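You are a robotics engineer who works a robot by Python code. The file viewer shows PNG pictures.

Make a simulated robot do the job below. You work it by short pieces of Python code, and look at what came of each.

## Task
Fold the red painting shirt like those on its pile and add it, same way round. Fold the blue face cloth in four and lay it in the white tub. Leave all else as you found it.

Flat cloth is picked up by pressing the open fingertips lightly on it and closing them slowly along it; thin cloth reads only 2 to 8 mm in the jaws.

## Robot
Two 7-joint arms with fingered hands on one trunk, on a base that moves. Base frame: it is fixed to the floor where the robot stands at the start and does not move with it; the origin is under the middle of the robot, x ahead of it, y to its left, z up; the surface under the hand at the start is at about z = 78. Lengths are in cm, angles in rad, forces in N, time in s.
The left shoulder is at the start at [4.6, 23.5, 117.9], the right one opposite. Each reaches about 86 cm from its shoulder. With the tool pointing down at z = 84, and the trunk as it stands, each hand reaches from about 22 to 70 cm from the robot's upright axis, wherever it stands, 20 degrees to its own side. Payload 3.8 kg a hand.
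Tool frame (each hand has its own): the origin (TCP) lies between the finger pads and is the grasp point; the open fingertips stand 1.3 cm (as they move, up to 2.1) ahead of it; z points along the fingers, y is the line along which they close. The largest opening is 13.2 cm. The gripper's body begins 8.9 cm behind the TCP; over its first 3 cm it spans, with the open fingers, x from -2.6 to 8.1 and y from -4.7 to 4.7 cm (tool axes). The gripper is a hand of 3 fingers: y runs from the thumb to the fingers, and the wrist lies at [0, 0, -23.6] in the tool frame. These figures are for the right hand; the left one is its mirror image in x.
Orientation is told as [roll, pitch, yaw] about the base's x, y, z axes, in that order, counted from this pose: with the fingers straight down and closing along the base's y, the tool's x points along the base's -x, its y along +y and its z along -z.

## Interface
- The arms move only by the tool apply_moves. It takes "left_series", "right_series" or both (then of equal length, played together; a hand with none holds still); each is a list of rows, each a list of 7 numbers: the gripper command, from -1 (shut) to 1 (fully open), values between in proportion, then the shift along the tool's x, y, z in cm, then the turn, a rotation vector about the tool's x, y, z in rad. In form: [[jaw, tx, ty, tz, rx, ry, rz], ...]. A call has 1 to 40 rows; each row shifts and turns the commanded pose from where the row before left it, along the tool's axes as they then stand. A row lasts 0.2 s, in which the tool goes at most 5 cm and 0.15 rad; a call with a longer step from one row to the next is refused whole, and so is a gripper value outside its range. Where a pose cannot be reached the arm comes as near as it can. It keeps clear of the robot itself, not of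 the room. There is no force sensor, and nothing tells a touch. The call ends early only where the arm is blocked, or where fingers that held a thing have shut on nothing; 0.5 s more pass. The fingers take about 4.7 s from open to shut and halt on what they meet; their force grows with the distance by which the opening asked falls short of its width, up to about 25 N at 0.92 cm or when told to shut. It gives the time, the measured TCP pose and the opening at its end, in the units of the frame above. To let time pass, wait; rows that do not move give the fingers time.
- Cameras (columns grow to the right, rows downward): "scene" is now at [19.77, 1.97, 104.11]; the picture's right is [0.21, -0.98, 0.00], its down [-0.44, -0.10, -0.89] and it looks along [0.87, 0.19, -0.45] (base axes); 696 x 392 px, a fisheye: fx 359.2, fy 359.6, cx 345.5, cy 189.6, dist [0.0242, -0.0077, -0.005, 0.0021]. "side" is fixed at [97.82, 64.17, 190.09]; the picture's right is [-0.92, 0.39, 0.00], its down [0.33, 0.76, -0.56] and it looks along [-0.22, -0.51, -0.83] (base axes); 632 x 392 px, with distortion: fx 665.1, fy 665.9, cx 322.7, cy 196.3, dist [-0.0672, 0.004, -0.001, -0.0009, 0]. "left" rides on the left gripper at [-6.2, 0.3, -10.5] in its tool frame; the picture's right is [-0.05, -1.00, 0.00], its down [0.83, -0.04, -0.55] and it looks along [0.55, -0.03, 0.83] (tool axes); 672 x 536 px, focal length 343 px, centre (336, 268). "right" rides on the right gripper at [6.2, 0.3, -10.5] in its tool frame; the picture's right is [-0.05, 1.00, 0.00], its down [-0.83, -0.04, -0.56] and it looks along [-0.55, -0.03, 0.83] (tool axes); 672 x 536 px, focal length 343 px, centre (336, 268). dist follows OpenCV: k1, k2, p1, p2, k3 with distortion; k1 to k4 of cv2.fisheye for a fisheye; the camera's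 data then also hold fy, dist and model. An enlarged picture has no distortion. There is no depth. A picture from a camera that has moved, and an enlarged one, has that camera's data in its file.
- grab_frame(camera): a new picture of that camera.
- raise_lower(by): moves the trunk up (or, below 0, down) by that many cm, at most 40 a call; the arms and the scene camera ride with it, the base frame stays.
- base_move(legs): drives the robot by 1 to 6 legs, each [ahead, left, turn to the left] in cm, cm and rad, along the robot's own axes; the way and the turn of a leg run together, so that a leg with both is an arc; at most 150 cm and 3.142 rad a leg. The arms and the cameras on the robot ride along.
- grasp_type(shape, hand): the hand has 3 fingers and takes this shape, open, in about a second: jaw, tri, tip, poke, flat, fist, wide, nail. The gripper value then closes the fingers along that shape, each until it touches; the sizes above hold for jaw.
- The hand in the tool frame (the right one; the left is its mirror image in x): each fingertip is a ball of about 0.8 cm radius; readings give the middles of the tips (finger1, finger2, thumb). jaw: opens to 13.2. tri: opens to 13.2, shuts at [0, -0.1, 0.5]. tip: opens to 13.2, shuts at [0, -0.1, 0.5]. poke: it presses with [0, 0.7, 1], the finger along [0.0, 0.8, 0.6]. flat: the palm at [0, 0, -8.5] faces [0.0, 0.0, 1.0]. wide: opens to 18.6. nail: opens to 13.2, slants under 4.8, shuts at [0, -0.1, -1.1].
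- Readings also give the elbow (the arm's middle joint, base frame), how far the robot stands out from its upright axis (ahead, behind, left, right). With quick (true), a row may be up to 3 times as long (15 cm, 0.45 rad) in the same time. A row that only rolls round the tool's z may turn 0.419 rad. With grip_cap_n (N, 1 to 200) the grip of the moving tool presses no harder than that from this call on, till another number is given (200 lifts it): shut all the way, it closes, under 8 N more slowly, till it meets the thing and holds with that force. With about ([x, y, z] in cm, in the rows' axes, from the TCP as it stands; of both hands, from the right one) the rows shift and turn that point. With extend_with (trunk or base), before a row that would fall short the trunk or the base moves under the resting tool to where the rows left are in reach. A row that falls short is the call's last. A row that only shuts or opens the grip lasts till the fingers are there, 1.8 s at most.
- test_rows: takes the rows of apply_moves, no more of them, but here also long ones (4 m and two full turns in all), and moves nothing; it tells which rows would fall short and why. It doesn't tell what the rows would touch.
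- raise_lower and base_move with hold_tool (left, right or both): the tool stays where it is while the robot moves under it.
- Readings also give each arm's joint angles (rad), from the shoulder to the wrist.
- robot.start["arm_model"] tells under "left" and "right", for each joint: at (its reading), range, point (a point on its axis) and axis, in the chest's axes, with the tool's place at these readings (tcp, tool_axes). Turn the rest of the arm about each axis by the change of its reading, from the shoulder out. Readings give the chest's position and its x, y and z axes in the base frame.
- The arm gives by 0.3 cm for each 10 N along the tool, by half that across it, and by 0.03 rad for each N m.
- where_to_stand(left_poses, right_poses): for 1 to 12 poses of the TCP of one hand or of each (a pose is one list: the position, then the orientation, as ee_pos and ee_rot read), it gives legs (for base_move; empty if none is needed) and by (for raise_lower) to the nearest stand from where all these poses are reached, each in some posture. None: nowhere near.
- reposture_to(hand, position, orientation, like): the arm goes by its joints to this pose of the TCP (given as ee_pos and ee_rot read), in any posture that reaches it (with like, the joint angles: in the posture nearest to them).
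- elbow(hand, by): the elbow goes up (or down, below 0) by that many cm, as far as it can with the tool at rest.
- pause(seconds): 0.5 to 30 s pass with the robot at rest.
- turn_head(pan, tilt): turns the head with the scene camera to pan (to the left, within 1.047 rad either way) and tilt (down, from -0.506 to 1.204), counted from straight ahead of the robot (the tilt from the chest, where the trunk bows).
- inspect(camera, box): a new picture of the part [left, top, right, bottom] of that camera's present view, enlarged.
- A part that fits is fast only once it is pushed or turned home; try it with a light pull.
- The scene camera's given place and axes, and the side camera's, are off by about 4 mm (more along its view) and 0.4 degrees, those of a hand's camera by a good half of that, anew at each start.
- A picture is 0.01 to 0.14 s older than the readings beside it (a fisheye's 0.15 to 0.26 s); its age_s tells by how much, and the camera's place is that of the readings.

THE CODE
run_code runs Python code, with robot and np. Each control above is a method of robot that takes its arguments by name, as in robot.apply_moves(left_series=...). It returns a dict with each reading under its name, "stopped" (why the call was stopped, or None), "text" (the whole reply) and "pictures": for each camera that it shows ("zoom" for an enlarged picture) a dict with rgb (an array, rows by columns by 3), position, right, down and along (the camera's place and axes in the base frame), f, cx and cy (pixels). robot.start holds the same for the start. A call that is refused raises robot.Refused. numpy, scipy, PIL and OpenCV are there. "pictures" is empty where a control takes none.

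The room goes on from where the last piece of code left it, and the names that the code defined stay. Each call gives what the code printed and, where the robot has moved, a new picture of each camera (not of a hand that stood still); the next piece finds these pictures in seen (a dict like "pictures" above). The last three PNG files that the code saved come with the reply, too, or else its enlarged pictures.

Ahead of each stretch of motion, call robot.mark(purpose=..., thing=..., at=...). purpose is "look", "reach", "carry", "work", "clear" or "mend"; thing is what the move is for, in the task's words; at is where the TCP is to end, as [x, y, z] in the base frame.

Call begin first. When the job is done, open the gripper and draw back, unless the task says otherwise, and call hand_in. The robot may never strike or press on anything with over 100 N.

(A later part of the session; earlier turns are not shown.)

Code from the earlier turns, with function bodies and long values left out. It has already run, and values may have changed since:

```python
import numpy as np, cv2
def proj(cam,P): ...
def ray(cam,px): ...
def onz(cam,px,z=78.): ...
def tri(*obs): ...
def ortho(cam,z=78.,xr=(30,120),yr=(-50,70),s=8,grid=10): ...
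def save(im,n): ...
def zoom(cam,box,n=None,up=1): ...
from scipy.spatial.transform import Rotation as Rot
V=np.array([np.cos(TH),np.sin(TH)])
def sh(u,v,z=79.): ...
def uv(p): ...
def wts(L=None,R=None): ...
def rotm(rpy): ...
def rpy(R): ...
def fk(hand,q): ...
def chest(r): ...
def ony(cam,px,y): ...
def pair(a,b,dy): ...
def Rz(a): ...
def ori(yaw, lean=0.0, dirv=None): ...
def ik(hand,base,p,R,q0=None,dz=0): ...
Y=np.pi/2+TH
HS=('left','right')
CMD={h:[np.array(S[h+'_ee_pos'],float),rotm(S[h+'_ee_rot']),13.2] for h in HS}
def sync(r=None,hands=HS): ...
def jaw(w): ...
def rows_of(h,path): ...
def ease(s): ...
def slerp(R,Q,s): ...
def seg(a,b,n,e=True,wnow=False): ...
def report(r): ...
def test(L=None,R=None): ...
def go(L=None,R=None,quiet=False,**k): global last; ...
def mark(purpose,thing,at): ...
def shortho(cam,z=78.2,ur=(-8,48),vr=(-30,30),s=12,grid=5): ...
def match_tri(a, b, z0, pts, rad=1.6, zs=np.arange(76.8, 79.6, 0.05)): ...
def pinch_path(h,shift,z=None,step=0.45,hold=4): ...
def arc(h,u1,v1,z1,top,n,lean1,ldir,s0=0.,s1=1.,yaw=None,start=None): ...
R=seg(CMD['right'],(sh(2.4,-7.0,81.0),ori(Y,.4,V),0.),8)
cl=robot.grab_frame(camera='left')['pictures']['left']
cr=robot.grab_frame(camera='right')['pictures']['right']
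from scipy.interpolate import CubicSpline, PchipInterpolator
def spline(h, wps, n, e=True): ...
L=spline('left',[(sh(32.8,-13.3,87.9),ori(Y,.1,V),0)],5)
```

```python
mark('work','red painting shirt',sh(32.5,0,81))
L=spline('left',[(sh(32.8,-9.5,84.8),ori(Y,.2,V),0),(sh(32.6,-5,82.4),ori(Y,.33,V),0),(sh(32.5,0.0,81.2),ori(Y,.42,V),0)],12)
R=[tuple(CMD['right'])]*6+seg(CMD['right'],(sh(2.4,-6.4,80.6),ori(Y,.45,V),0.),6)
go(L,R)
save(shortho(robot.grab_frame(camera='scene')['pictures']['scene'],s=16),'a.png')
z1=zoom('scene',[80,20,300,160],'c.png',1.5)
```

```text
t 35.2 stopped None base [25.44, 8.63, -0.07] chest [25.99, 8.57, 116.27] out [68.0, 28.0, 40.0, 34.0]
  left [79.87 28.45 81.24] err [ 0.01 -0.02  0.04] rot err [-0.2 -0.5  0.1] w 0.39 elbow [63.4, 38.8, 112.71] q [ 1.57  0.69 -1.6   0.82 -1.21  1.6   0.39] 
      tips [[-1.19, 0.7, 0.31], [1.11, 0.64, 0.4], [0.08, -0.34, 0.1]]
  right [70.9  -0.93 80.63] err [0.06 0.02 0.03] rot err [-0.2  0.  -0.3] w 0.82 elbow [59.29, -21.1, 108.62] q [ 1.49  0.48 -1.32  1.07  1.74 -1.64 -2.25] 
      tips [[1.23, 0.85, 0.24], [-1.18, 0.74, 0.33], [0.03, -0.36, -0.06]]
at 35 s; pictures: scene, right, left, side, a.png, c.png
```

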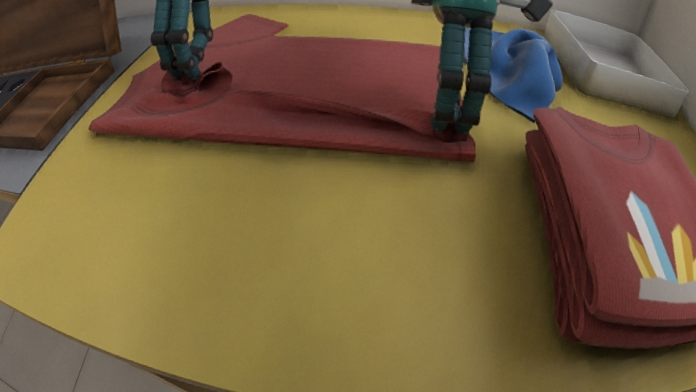

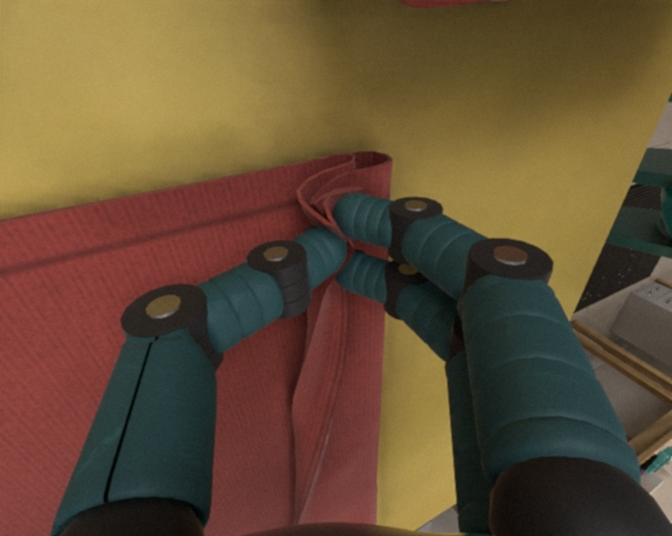

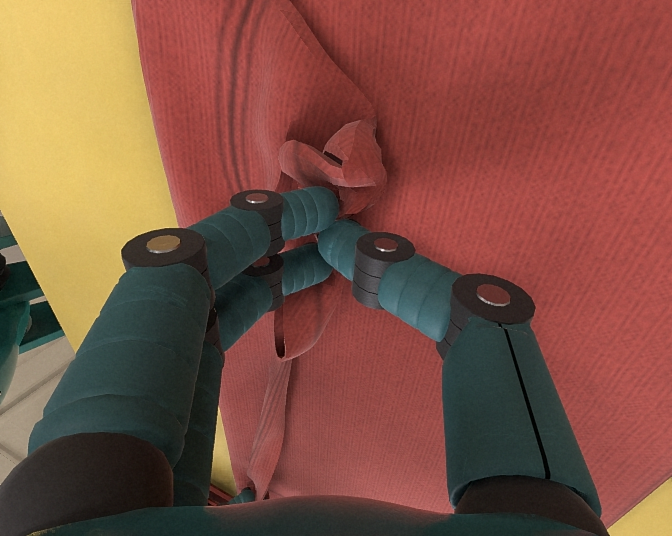

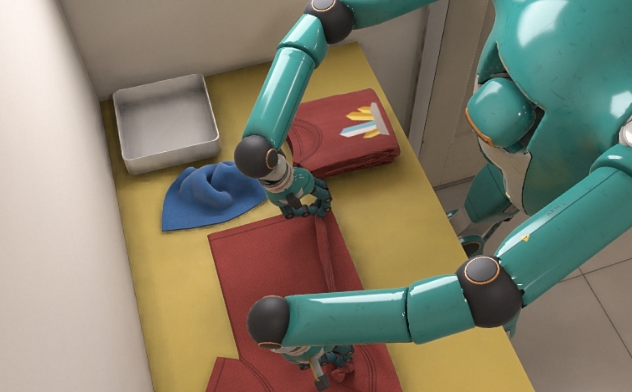

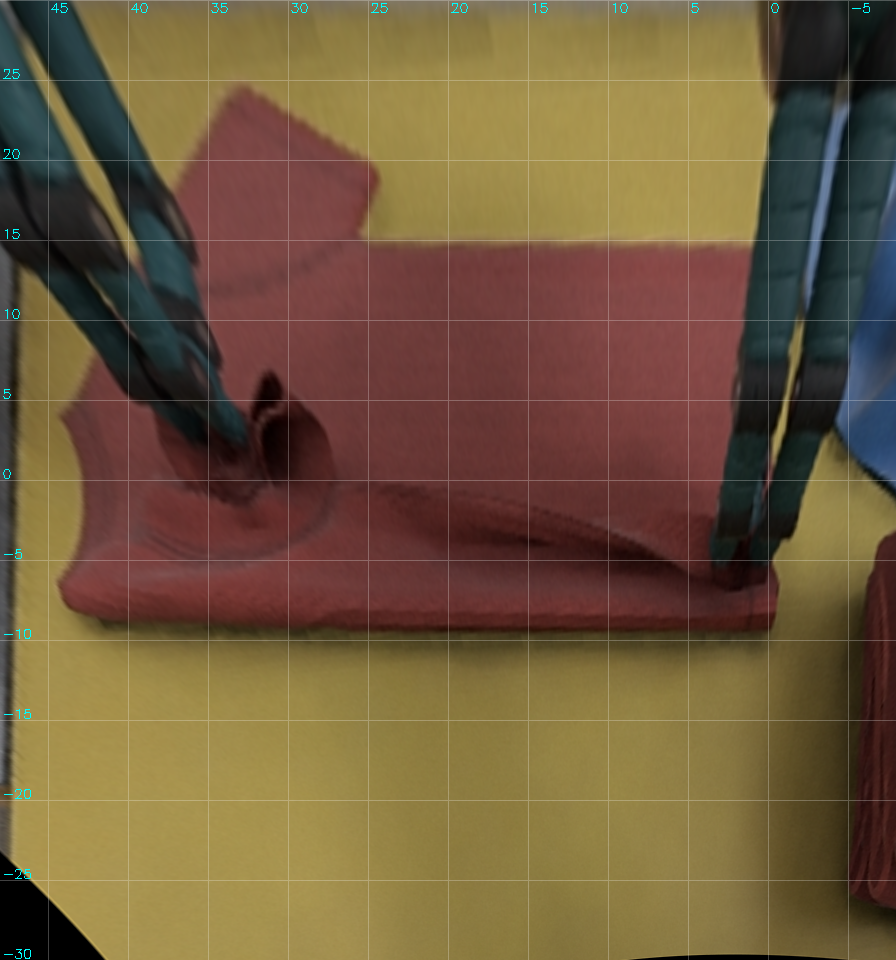

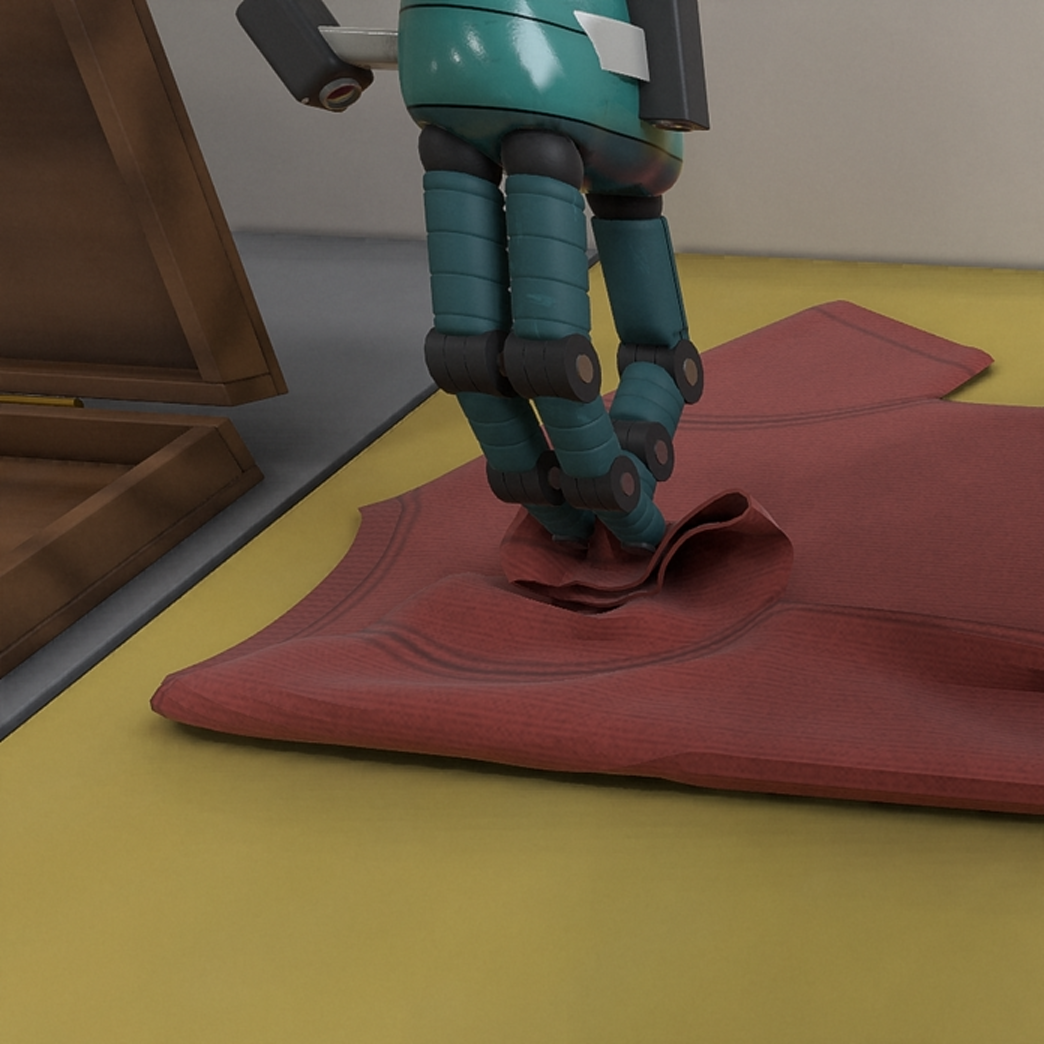

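```python
def release(h,u,v0,z0,lean0,dv,sign,yaw,ldir,w=3.6,lean1=None,up=6,on=2.):
    lean1=lean0 if lean1 is None else lean1
    a=seg(CMD[h],(sh(u,v0+sign*w/2,z0),ori(yaw,lean0*.7+lean1*.3,ldir),w),7,e=False)
    b=seg(a[-1],(sh(u,v0+sign*dv,z0+.3),ori(yaw,lean1,ldir),w),6,e=False)
    c=seg(b[-1],(sh(u,v0+sign*(dv+on),z0+up),ori(yaw,0),w),6)
    return a+b+c
L=release('left',32.5,0.,81.2,.42,6.5,1,Y,V,lean1=.15,up=6.5)
R=release('right',2.4,-6.4,80.6,.45,6.5,1,Y,V,w=3.0,lean1=.25,up=6.5,on=3)
t=test(L,R)
if 'every row' in t['text']:
    mark('clear','red painting shirt',L[-1][0])
    go(L,R)
    save(shortho(robot.grab_frame(camera='scene')['pictures']['scene'],s=16),'a.png')
    z1=zoom('scene',[80,0,300,160],'c.png',1.5)
```

```text
every row is in reach
left fingertips at the last pose, as now bent (base frame): [[87.9, 29.0, 87.4], [87.6, 26.6, 87.3], [88.8, 27.7, 87.6]]
right fingertips at the last pose, as now bent (base frame): [[79.5, -2.9, 86.8], [79.8, -0.5, 86.8], [80.8, -1.8, 87.1]]
t 39.5 stopped None base [25.44, 8.63, -0.07] chest [25.96, 8.58, 116.29] out [68.0, 28.0, 43.0, 36.0]
  left [88.37 27.79 87.69] err [ 0.05  0.06 -0.01] rot err [-0.2  0.   0. ] w 3.63 elbow [62.79, 41.91, 118.0] q [ 1.69  0.84 -1.57  1.04 -1.37  1.32  0.52] 
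      tips [[-1.22, 2.52, 0.54], [1.18, 2.6, 0.5], [-0.02, -2.66, 0.42]]
  right [80.38 -1.82 87.1 ] err [ 0.08 -0.04  0.  ] rot err [ 0.2 -0.2 -0.1] w 2.81 elbow [59.79, -23.3, 114.09] q [ 1.62  0.59 -1.32  1.24  1.51 -1.46 -2.15] 
      tips [[1.18, 2.25, 0.59], [-1.12, 2.35, 0.49], [0.06, -2.37, 0.41]]
at 40 s; pictures: scene, right, left, side, a.png, c.png
```

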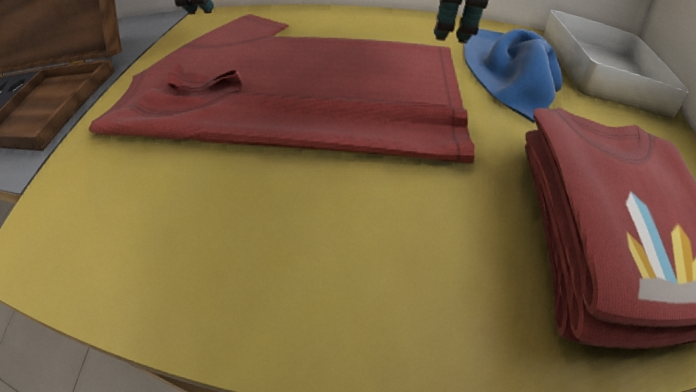

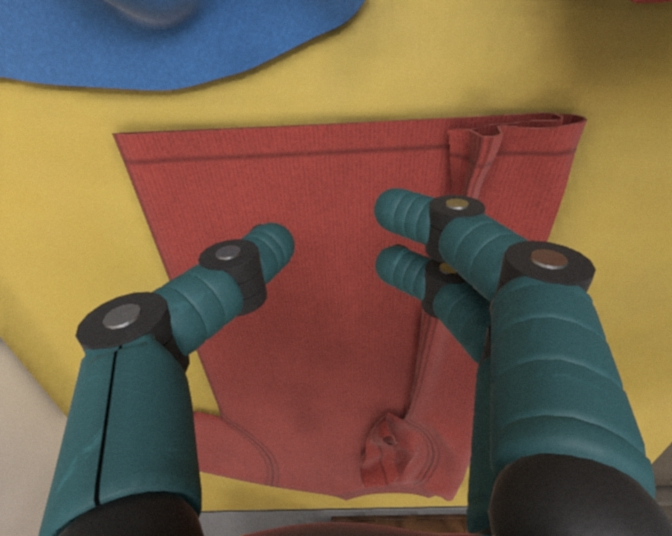

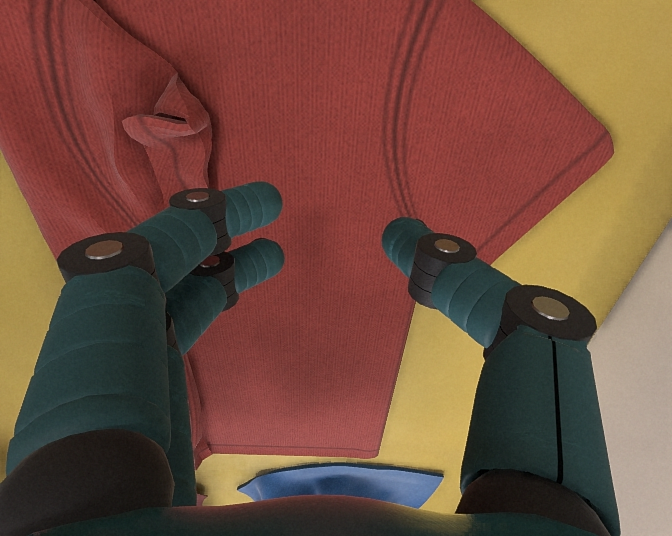

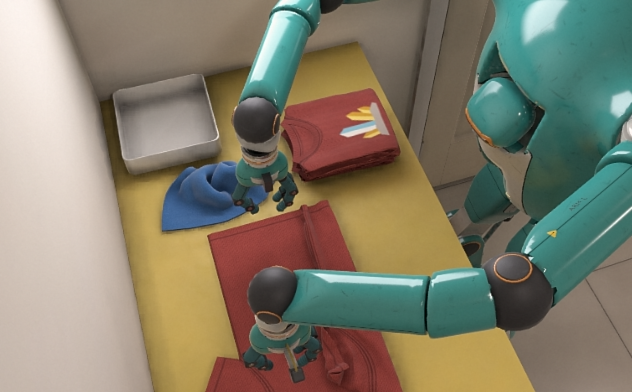

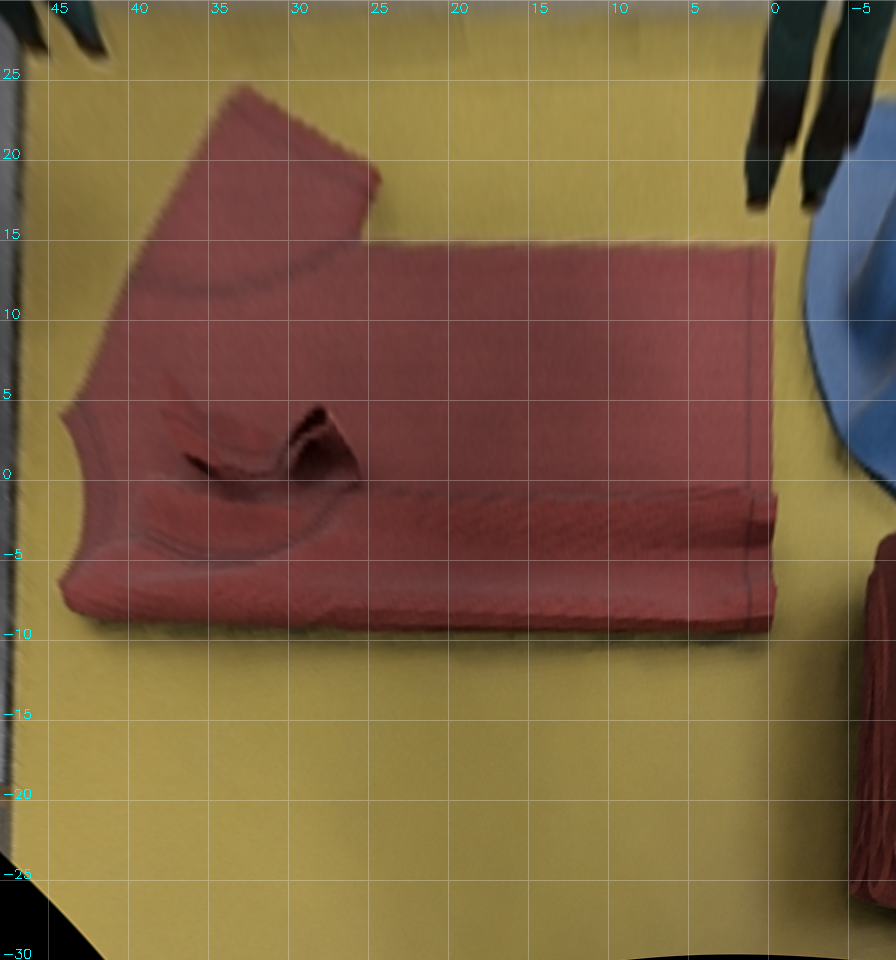

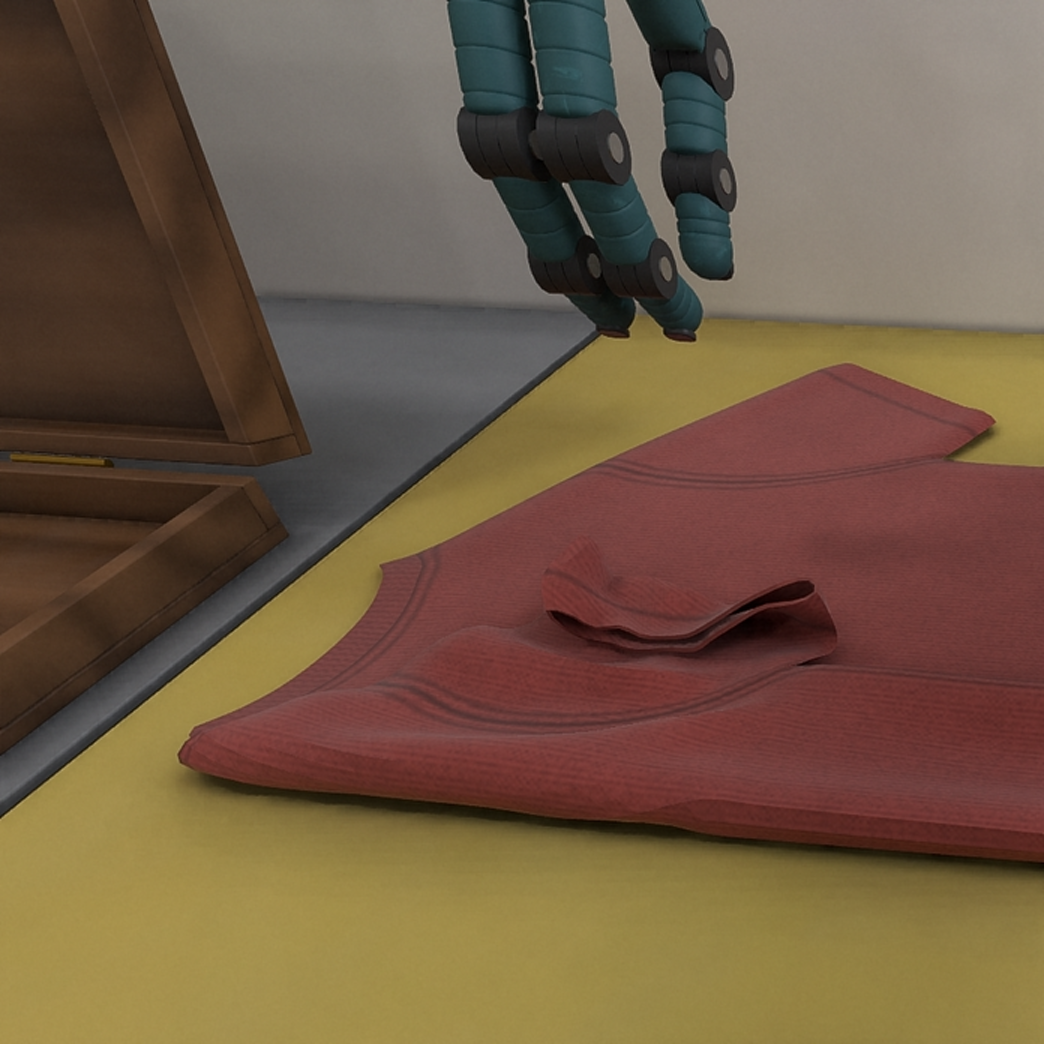

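```python
za=zoom('scene',[140,50,260,120],'a.png',1.5)
zb=zoom('right',[330,390,470,510],'b.png',1.5)
zc=zoom('left',[60,30,260,230],'c.png',1.5)
```

```text
at 40 s; pictures: a.png, b.png, c.png
```

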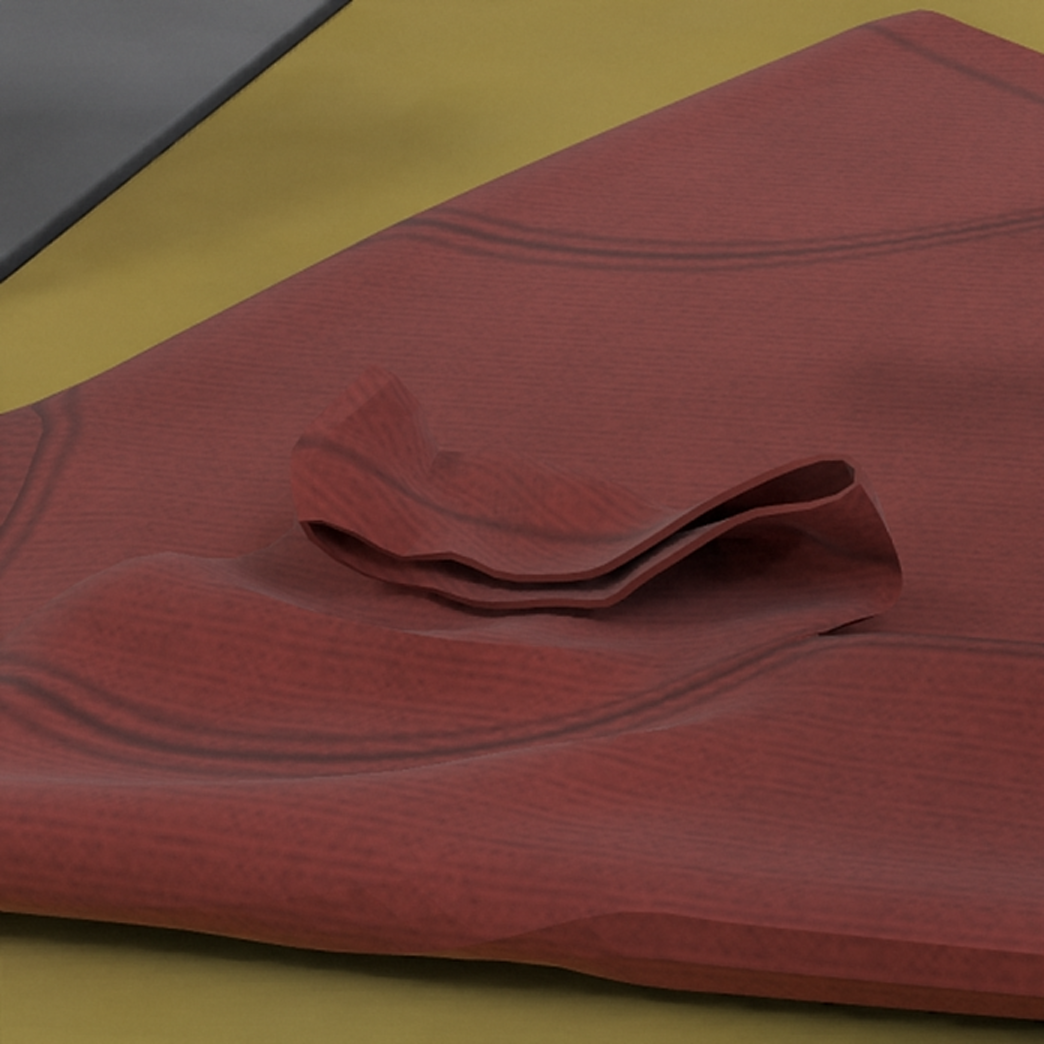

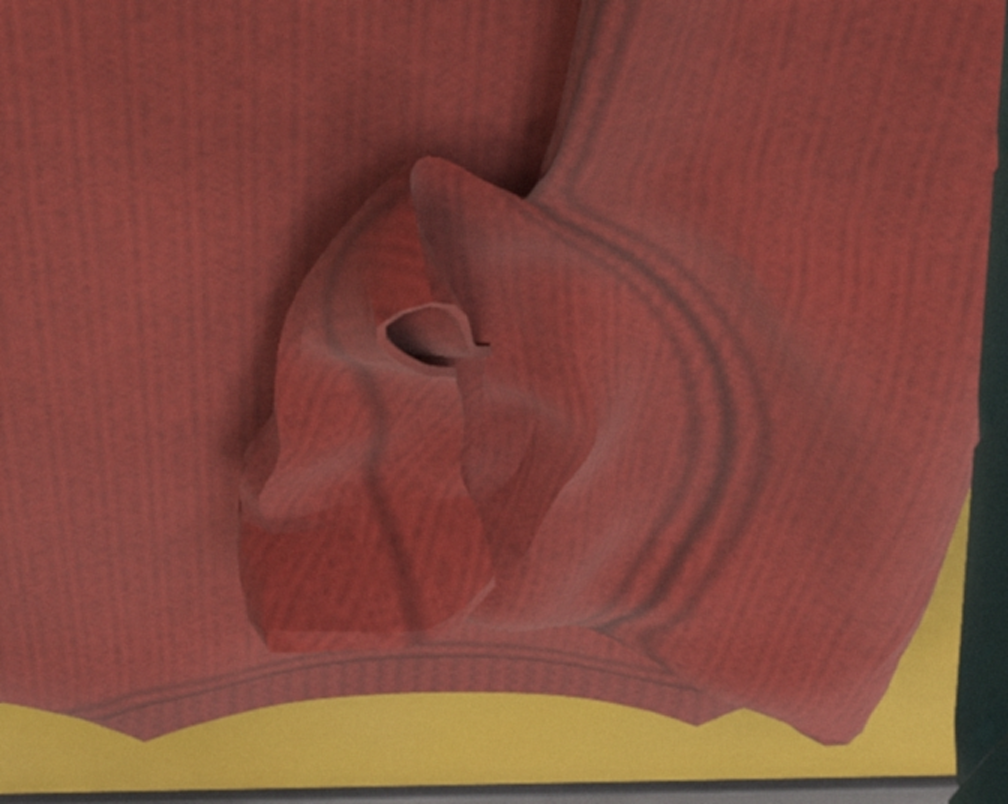

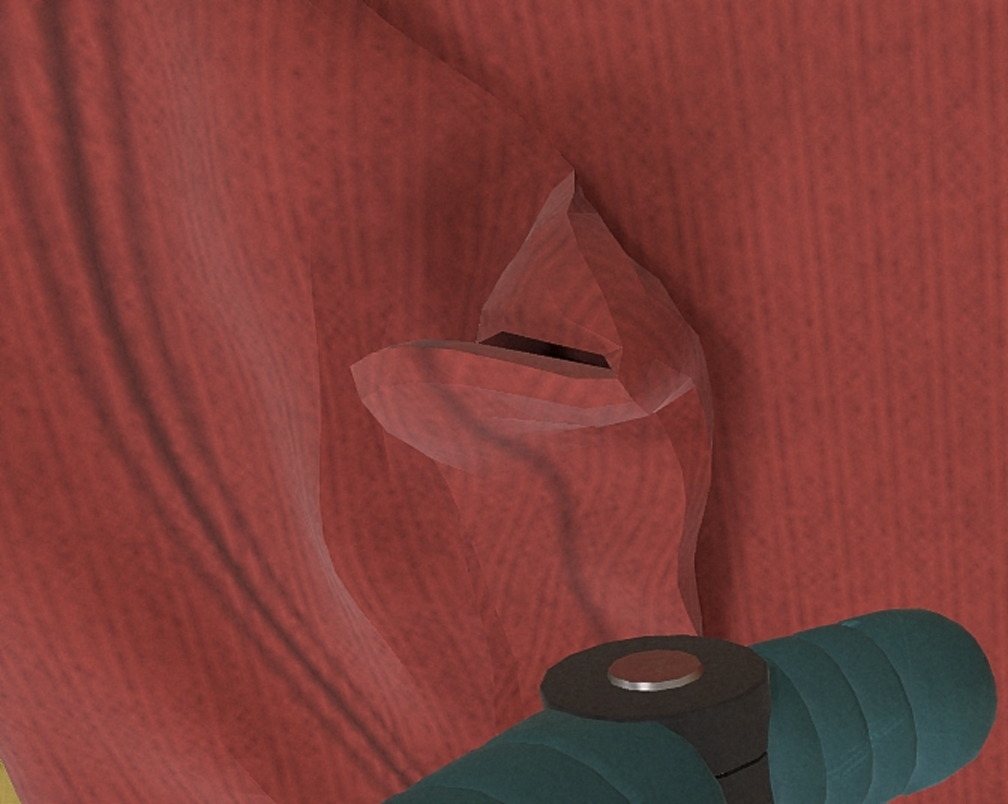

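```python
def T(*o,k=1.5):
    P,e=tri(*[(c,np.array(p)/k) for c,p in o]); return np.r_[uv(P),P[2]],e
print('top corner',T((za,(300,522)),(zc,(352,370)),(zb,(493,583))))
print('low corner',T((za,(850,475)),(zb,(430,325))))
print('peak',T((za,(375,368)),(zc,(655,412)),(zb,(270,650))))
print('pit',T((za,(820,634)),(zb,(525,197))))
print('seam top',T((za,(240,762)),(zb,(715,500))))
print('ridge',T((za,(140,558)),(zb,(545,520))))
print('mid edge',T((za,(610,600)),(zb,(488,345))))
print('shoulder edge',T((za,(295,538)),(zc,(520,110))))
```

```text
top corner (array([34.5 , -1.72, 80.09]), [0.43, 0.56, 0.17])
low corner (array([25.44, -0.2 , 80.83]), [0.14, 0.14])
peak (array([34.51,  1.91, 80.83]), [0.27, 0.28, 0.07])
pit (array([25.86, -1.77, 78.87]), [0.08, 0.08])
seam top (array([34.08, -5.32, 78.62]), [0.39, 0.39])
ridge (array([36.08, -2.57, 79.14]), [0.76, 0.76])
mid edge (array([29.43, -1.41, 78.98]), [0.05, 0.05])
shoulder edge (array([36.88,  0.32, 78.41]), [0.89, 0.89])
at 40 s; pictures: none, as the robot has not moved
```

```python
mark('mend','red painting shirt',sh(33,9.5,80.5))
a=spline('left',[(sh(33.0,0.6,84.0),ori(Y),5.4),(sh(33.0,-0.2,80.3),ori(Y),5.4)],9)
b=seg(a[-1],(sh(32.6,4.5,80.35),ori(Y),5.4),7)
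go(a+b,None)
za=zoom('scene',[130,30,270,120],'a.png',1.5)
```

```text
t 43.1 stopped None base [25.44, 8.63, -0.07] chest [26.01, 8.57, 116.24] out [64.0, 28.0, 46.0, 36.0]
  left [84.4  28.16 80.36] err [ 0.05 -0.02  0.01] rot err [-0.2  0.2  0.2] w 5.38 elbow [61.91, 44.28, 115.32] q [ 1.59  0.89 -1.62  1.23 -1.44  1.17  0.64] 
      tips [[-1.22, 3.49, 0.45], [1.26, 3.46, 0.52], [-0.03, -3.58, 0.39]]
  right [80.36 -1.79 87.08] err [ 0.06 -0.01 -0.02] rot err [ 0.2 -0.  -0.1] w 2.81 elbow [59.91, -23.3, 114.11] q [ 1.62  0.59 -1.32  1.24  1.51 -1.46 -2.15] 
      tips [[1.18, 2.25, 0.59], [-1.12, 2.35, 0.49], [0.06, -2.37, 0.41]]
at 43 s; pictures: scene, left, side, a.png
```

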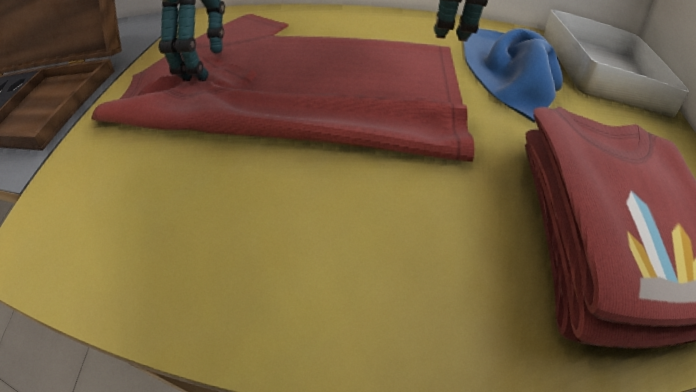

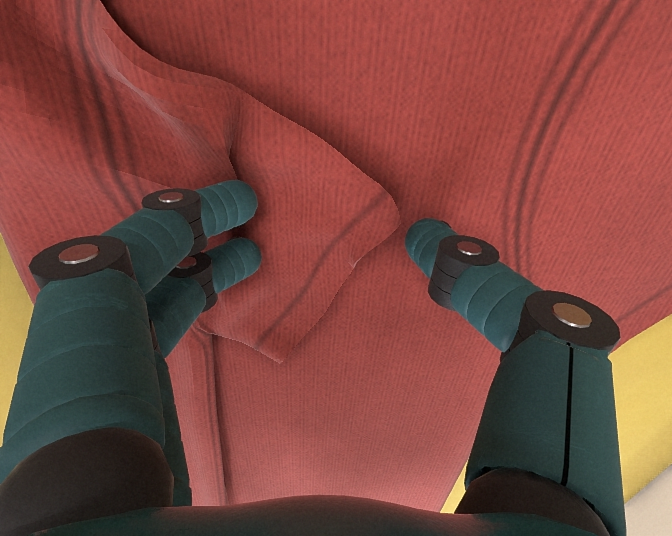

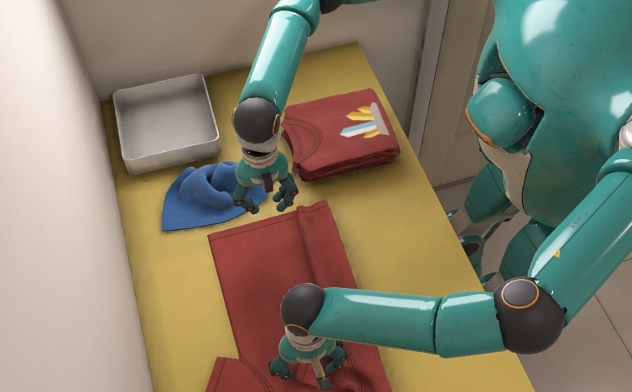

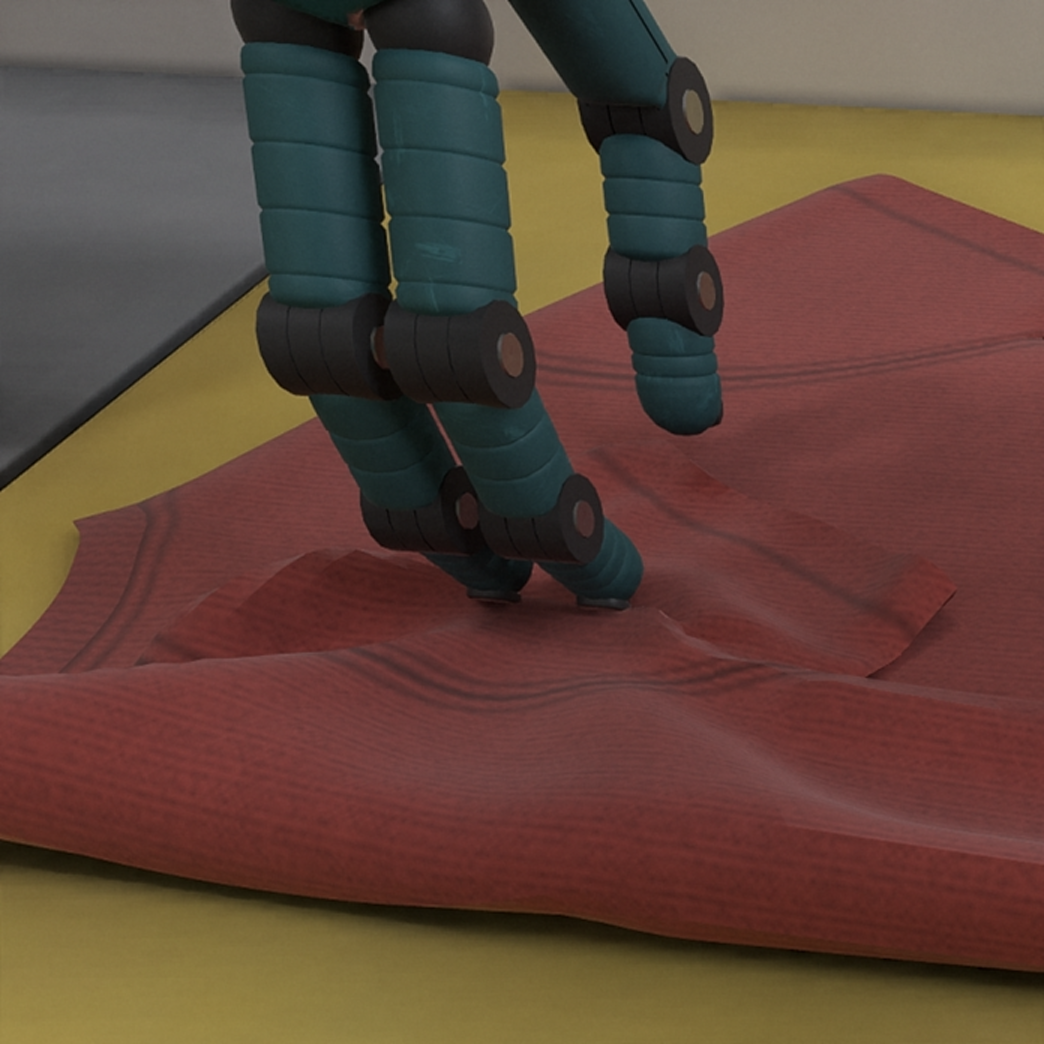

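```python
save(shortho(seen['scene'],s=16),'a.png'); save(shortho(seen['side'],s=16),'b.png')
```

```text
at 43 s; pictures: a.png, b.png
```

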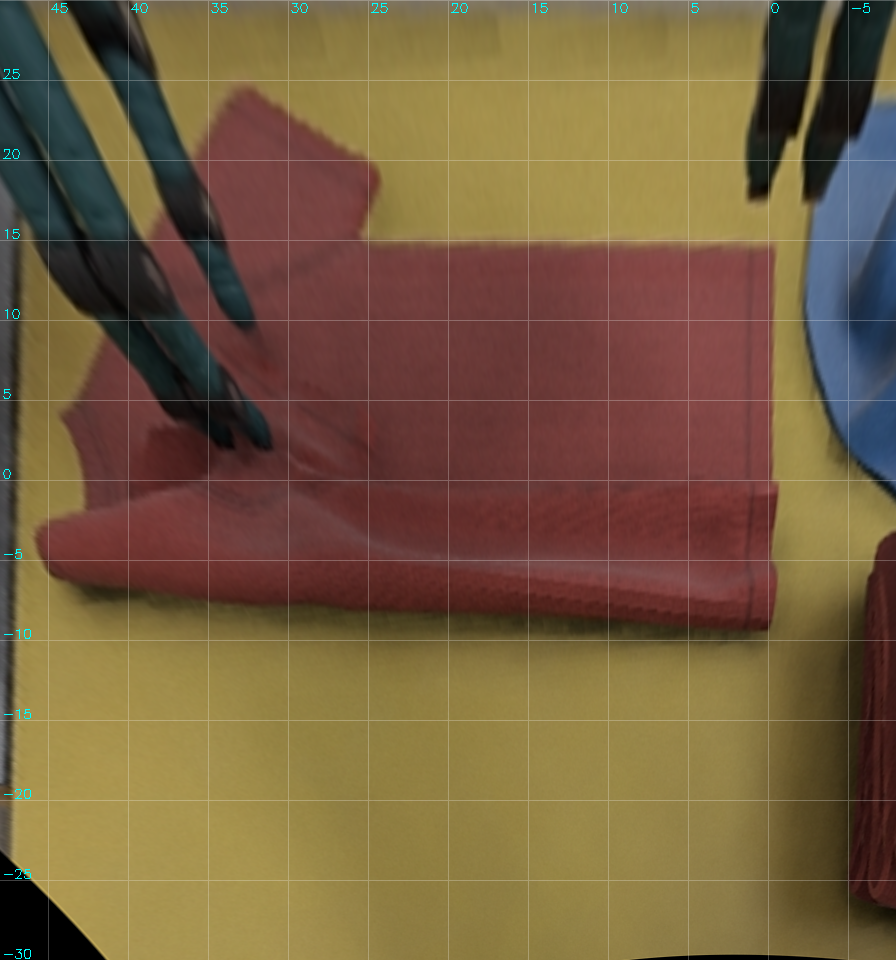

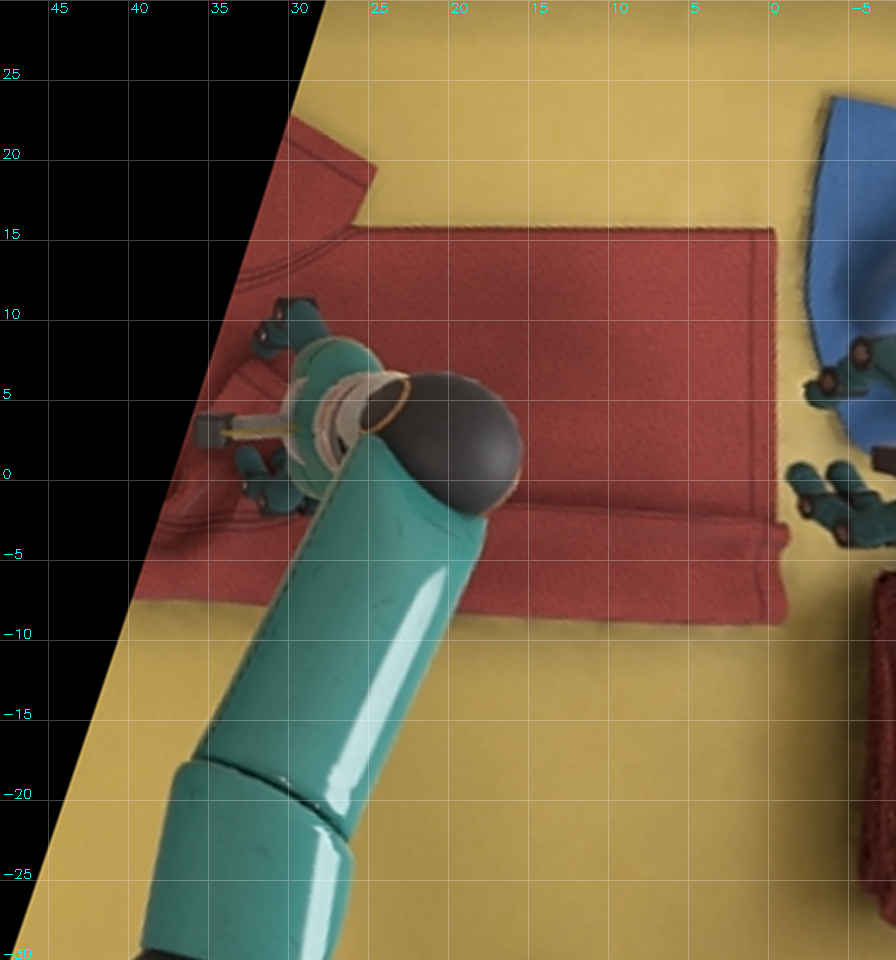

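```python
mark('mend','red painting shirt',sh(32.8,0.3,80.3))
go(seg(CMD['left'],(sh(32.8,0.3,80.28),ori(Y),5.4),8),None)
save(shortho(robot.grab_frame(camera='scene')['pictures']['scene'],s=16),'a.png')
za=zoom('scene',[80,0,300,160],'c.png',1.5)
```

```text
t 45.1 stopped None base [25.44, 8.63, -0.07] chest [26.01, 8.57, 116.24] out [62.0, 28.0, 49.0, 36.0]
  left [80.22 28.7  80.32] err [ 0.04 -0.05  0.04] rot err [0.  0.  0.2] w 5.42 elbow [60.51, 47.38, 116.5] q [ 1.58  1.   -1.65  1.47 -1.5   1.13  0.78] 
      tips [[-1.22, 3.49, 0.45], [1.26, 3.46, 0.52], [-0.03, -3.58, 0.39]]
  right [80.36 -1.8  87.08] err [ 0.06 -0.02 -0.02] rot err [ 0.2 -0.  -0.1] w 2.81 elbow [59.91, -23.3, 114.11] q [ 1.62  0.6  -1.32  1.24  1.51 -1.46 -2.15] 
      tips [[1.18, 2.25, 0.59], [-1.12, 2.35, 0.49], [0.06, -2.37, 0.41]]
at 45 s; pictures: scene, left, side, a.png, c.png
```

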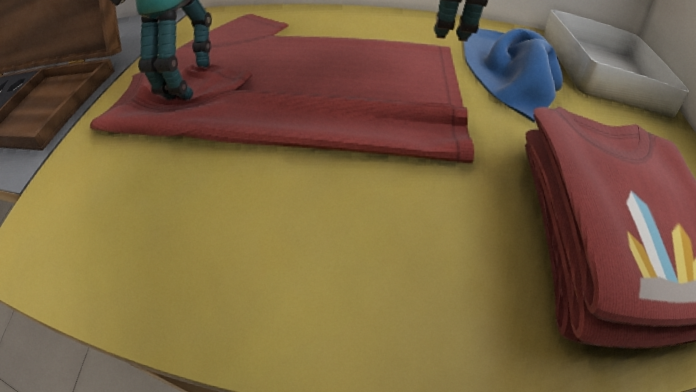

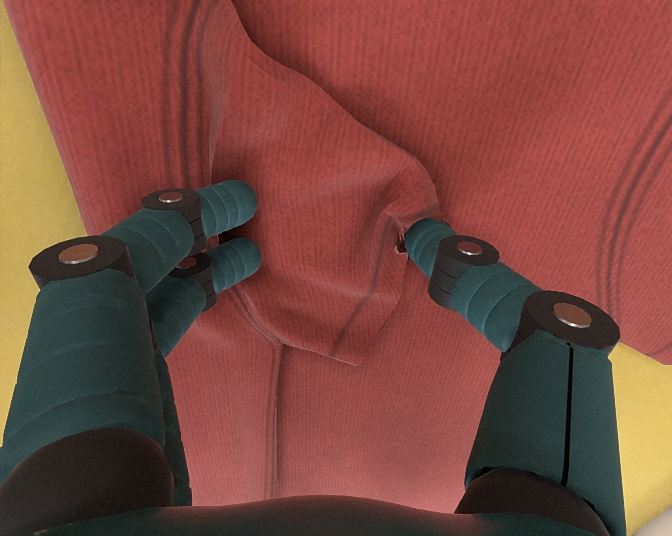

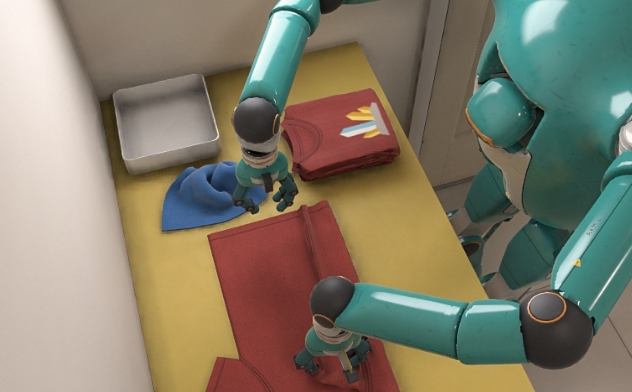

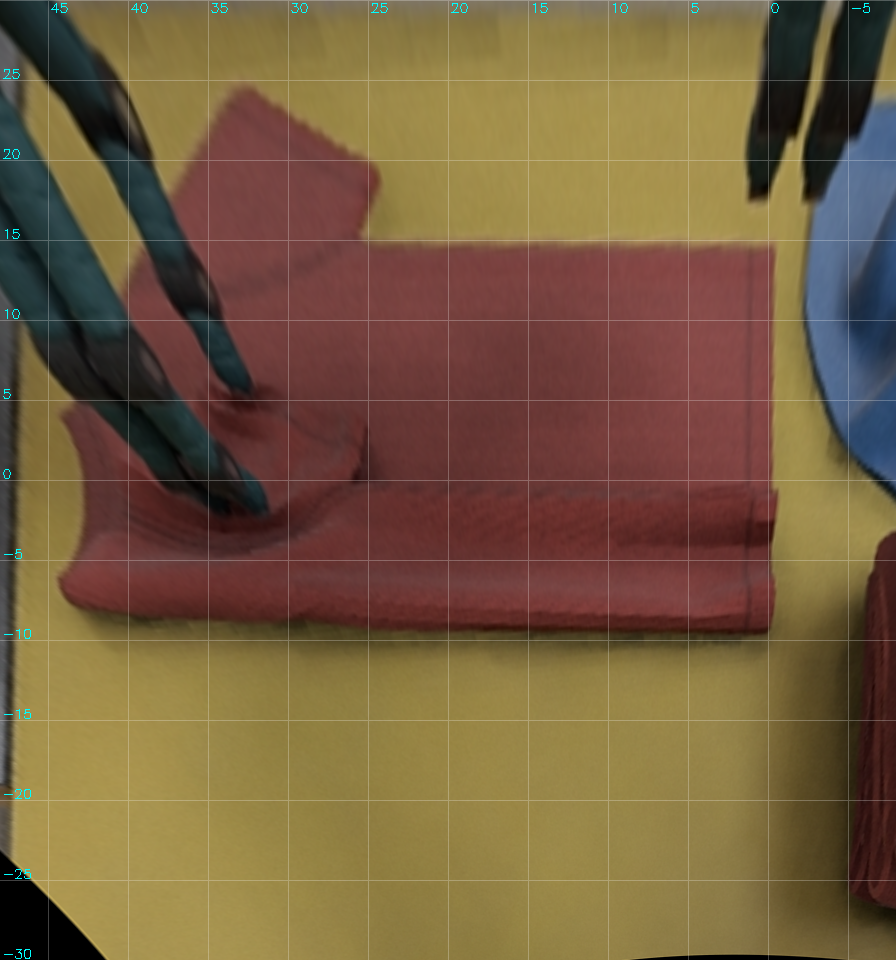

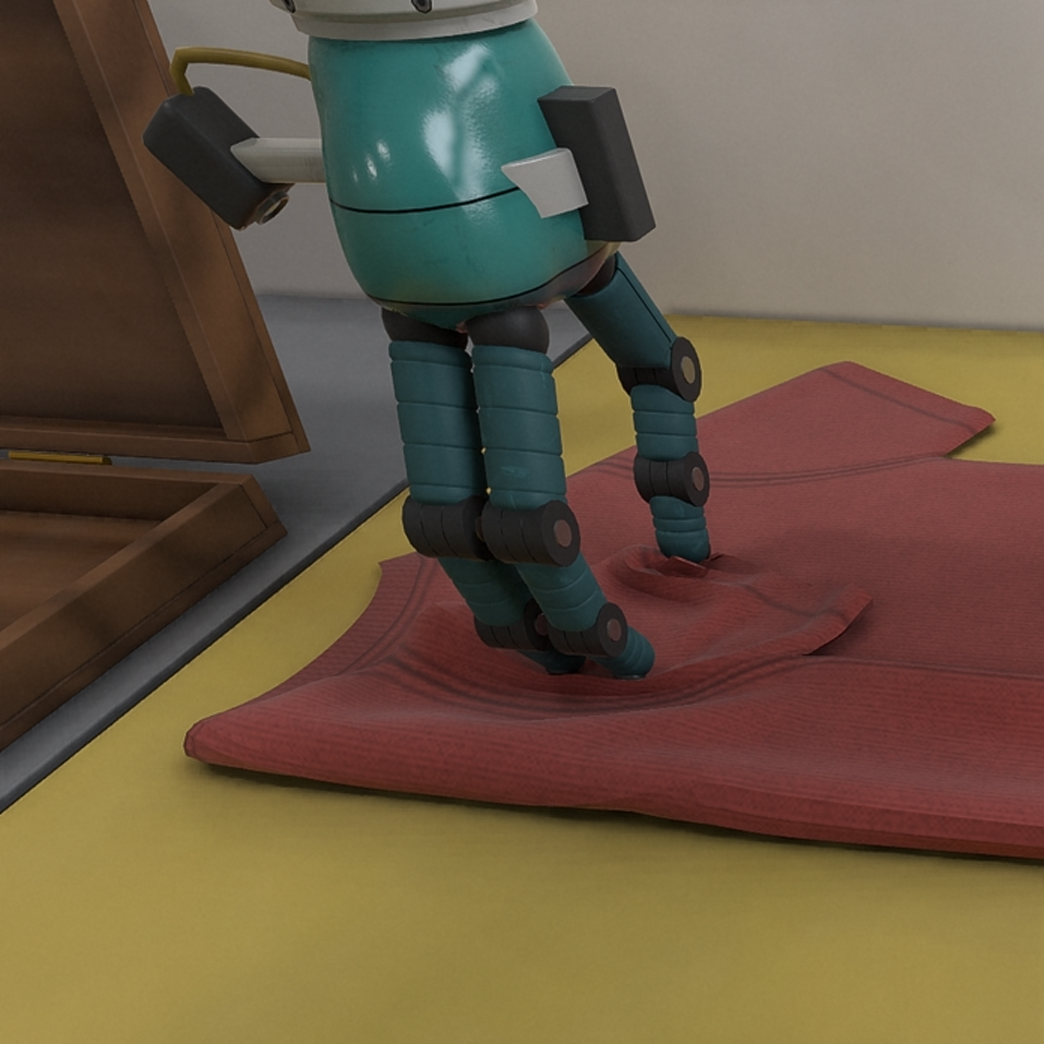

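```python
mark('reach','red painting shirt',sh(32.3,21.5,85))
L=spline('left',[(sh(32.8,0.9,82.6),ori(Y),5.4),(sh(32.4,9.5,85.5),ori(Y),3.0)],9)
go(L,None)
last=robot.base_move(legs=[[11.5,0.8,-0.01]]); print([l for l in last['text'].split('\n') if 'short' in l or 'bump' in l]); report(last); sync()
for h in HS: print(h,uv(last[h+'_ee_pos']))
```

```text
t 47.5 stopped None base [25.44, 8.63, -0.07] chest [26.0, 8.58, 116.24] out [69.0, 28.0, 42.0, 36.0]
  left [89.4  27.52 85.54] err [ 0.09 -0.02  0.04] rot err [-0.4  0.2  0. ] w 2.96 elbow [63.3, 40.3, 116.3] q [ 1.66  0.77 -1.56  0.93 -1.37  1.31  0.47] 
      tips [[-1.17, 2.26, 0.49], [1.23, 2.32, 0.51], [-0.08, -2.41, 0.42]]
  right [80.36 -1.78 87.09] err [ 0.06  0.   -0.01] rot err [ 0.2 -0.  -0.1] w 2.81 elbow [59.91, -23.3, 114.11] q [ 1.62  0.59 -1.32  1.24  1.51 -1.46 -2.15] 
      tips [[1.18, 2.25, 0.59], [-1.12, 2.35, 0.49], [0.06, -2.37, 0.41]]
[]
t 49.3 stopped None base [37.11, 8.34, -0.089] chest [37.5, 8.43, 116.24] out [69.0, 28.0, 42.0, 36.0]
  left [101.15  26.65  85.57] err [11.84 -0.89  0.07] rot err [-0.2  0.  -1. ] w 2.96 elbow [75.3, 39.81, 116.3] q [ 1.66  0.78 -1.56  0.93 -1.38  1.31  0.47] 
      tips [[-1.17, 2.26, 0.49], [1.23, 2.32, 0.51], [-0.08, -2.41, 0.42]]
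  right [91.77 -2.54 87.12] err [11.47 -0.76  0.02] rot err [ 0.2 -0.2 -1.1] w 2.81 elbow [71.11, -23.78, 114.09] q [ 1.62  0.6  -1.32  1.24  1.51 -1.46 -2.15] 
      tips [[1.18, 2.25, 0.59], [-1.12, 2.35, 0.49], [0.06, -2.37, 0.41]]
left [32.55 21.37]
right [ 2.65 14.59]
at 49 s; pictures: scene, right, left, side
```

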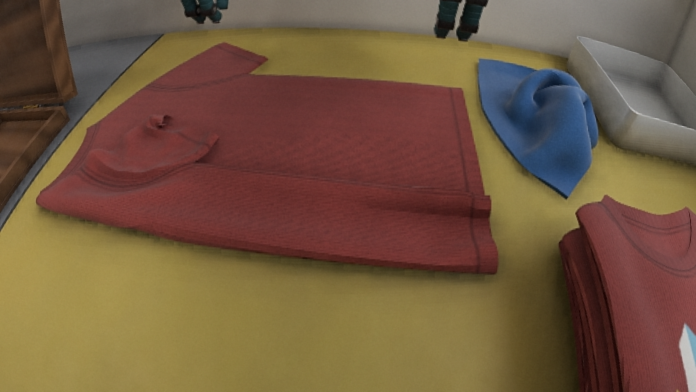

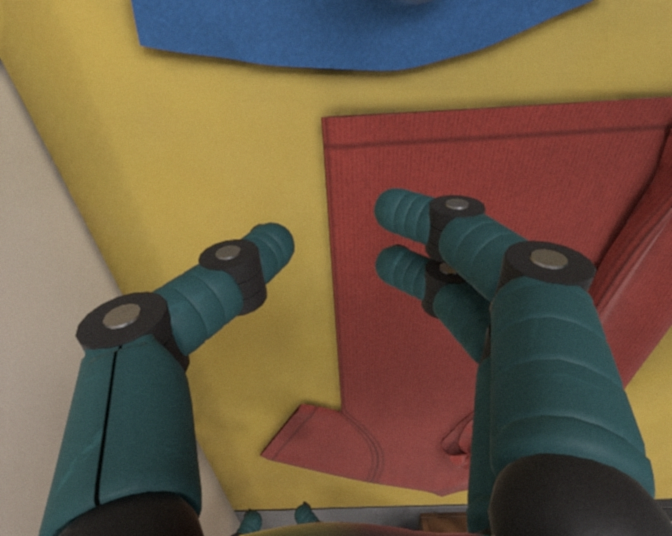

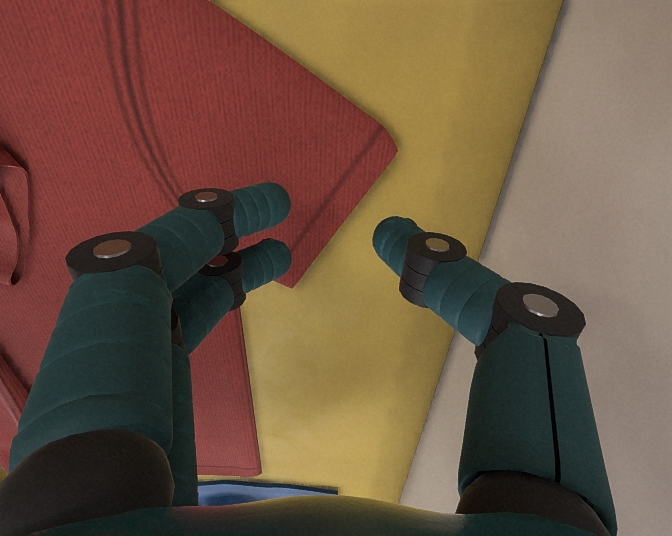

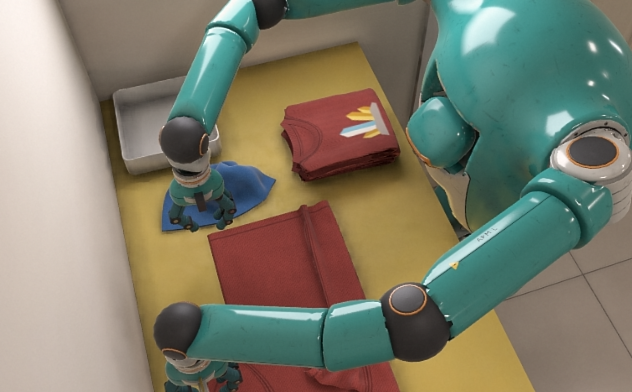

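```python
cl,cr=seen['left'],seen['right']
print('cuff top',uv(onz(cl,(398,150),78.2)),'low',uv(onz(cl,(294,288),78.2)),'wall',uv(onz(cl,(540,70),77.9)),uv(onz(cl,(480,260),77.9)))
print('hem',uv(onz(cr,(322,117),78.2)),uv(onz(cr,(341,410),78.2)))
save(shortho(seen['scene'],s=16),'a.png'); save(shortho(seen['side'],s=16),'b.png')
za=zoom('scene',[60,90,240,200],'c.png',1.5)
```

```text
cuff top [34.25 24.4 ] low [25.19 18.88] wall [38.02 30.45] [27.67 30.57]
hem [-0.21 15.27] [25.54 15.69]
at 49 s; pictures: a.png, b.png, c.png
```

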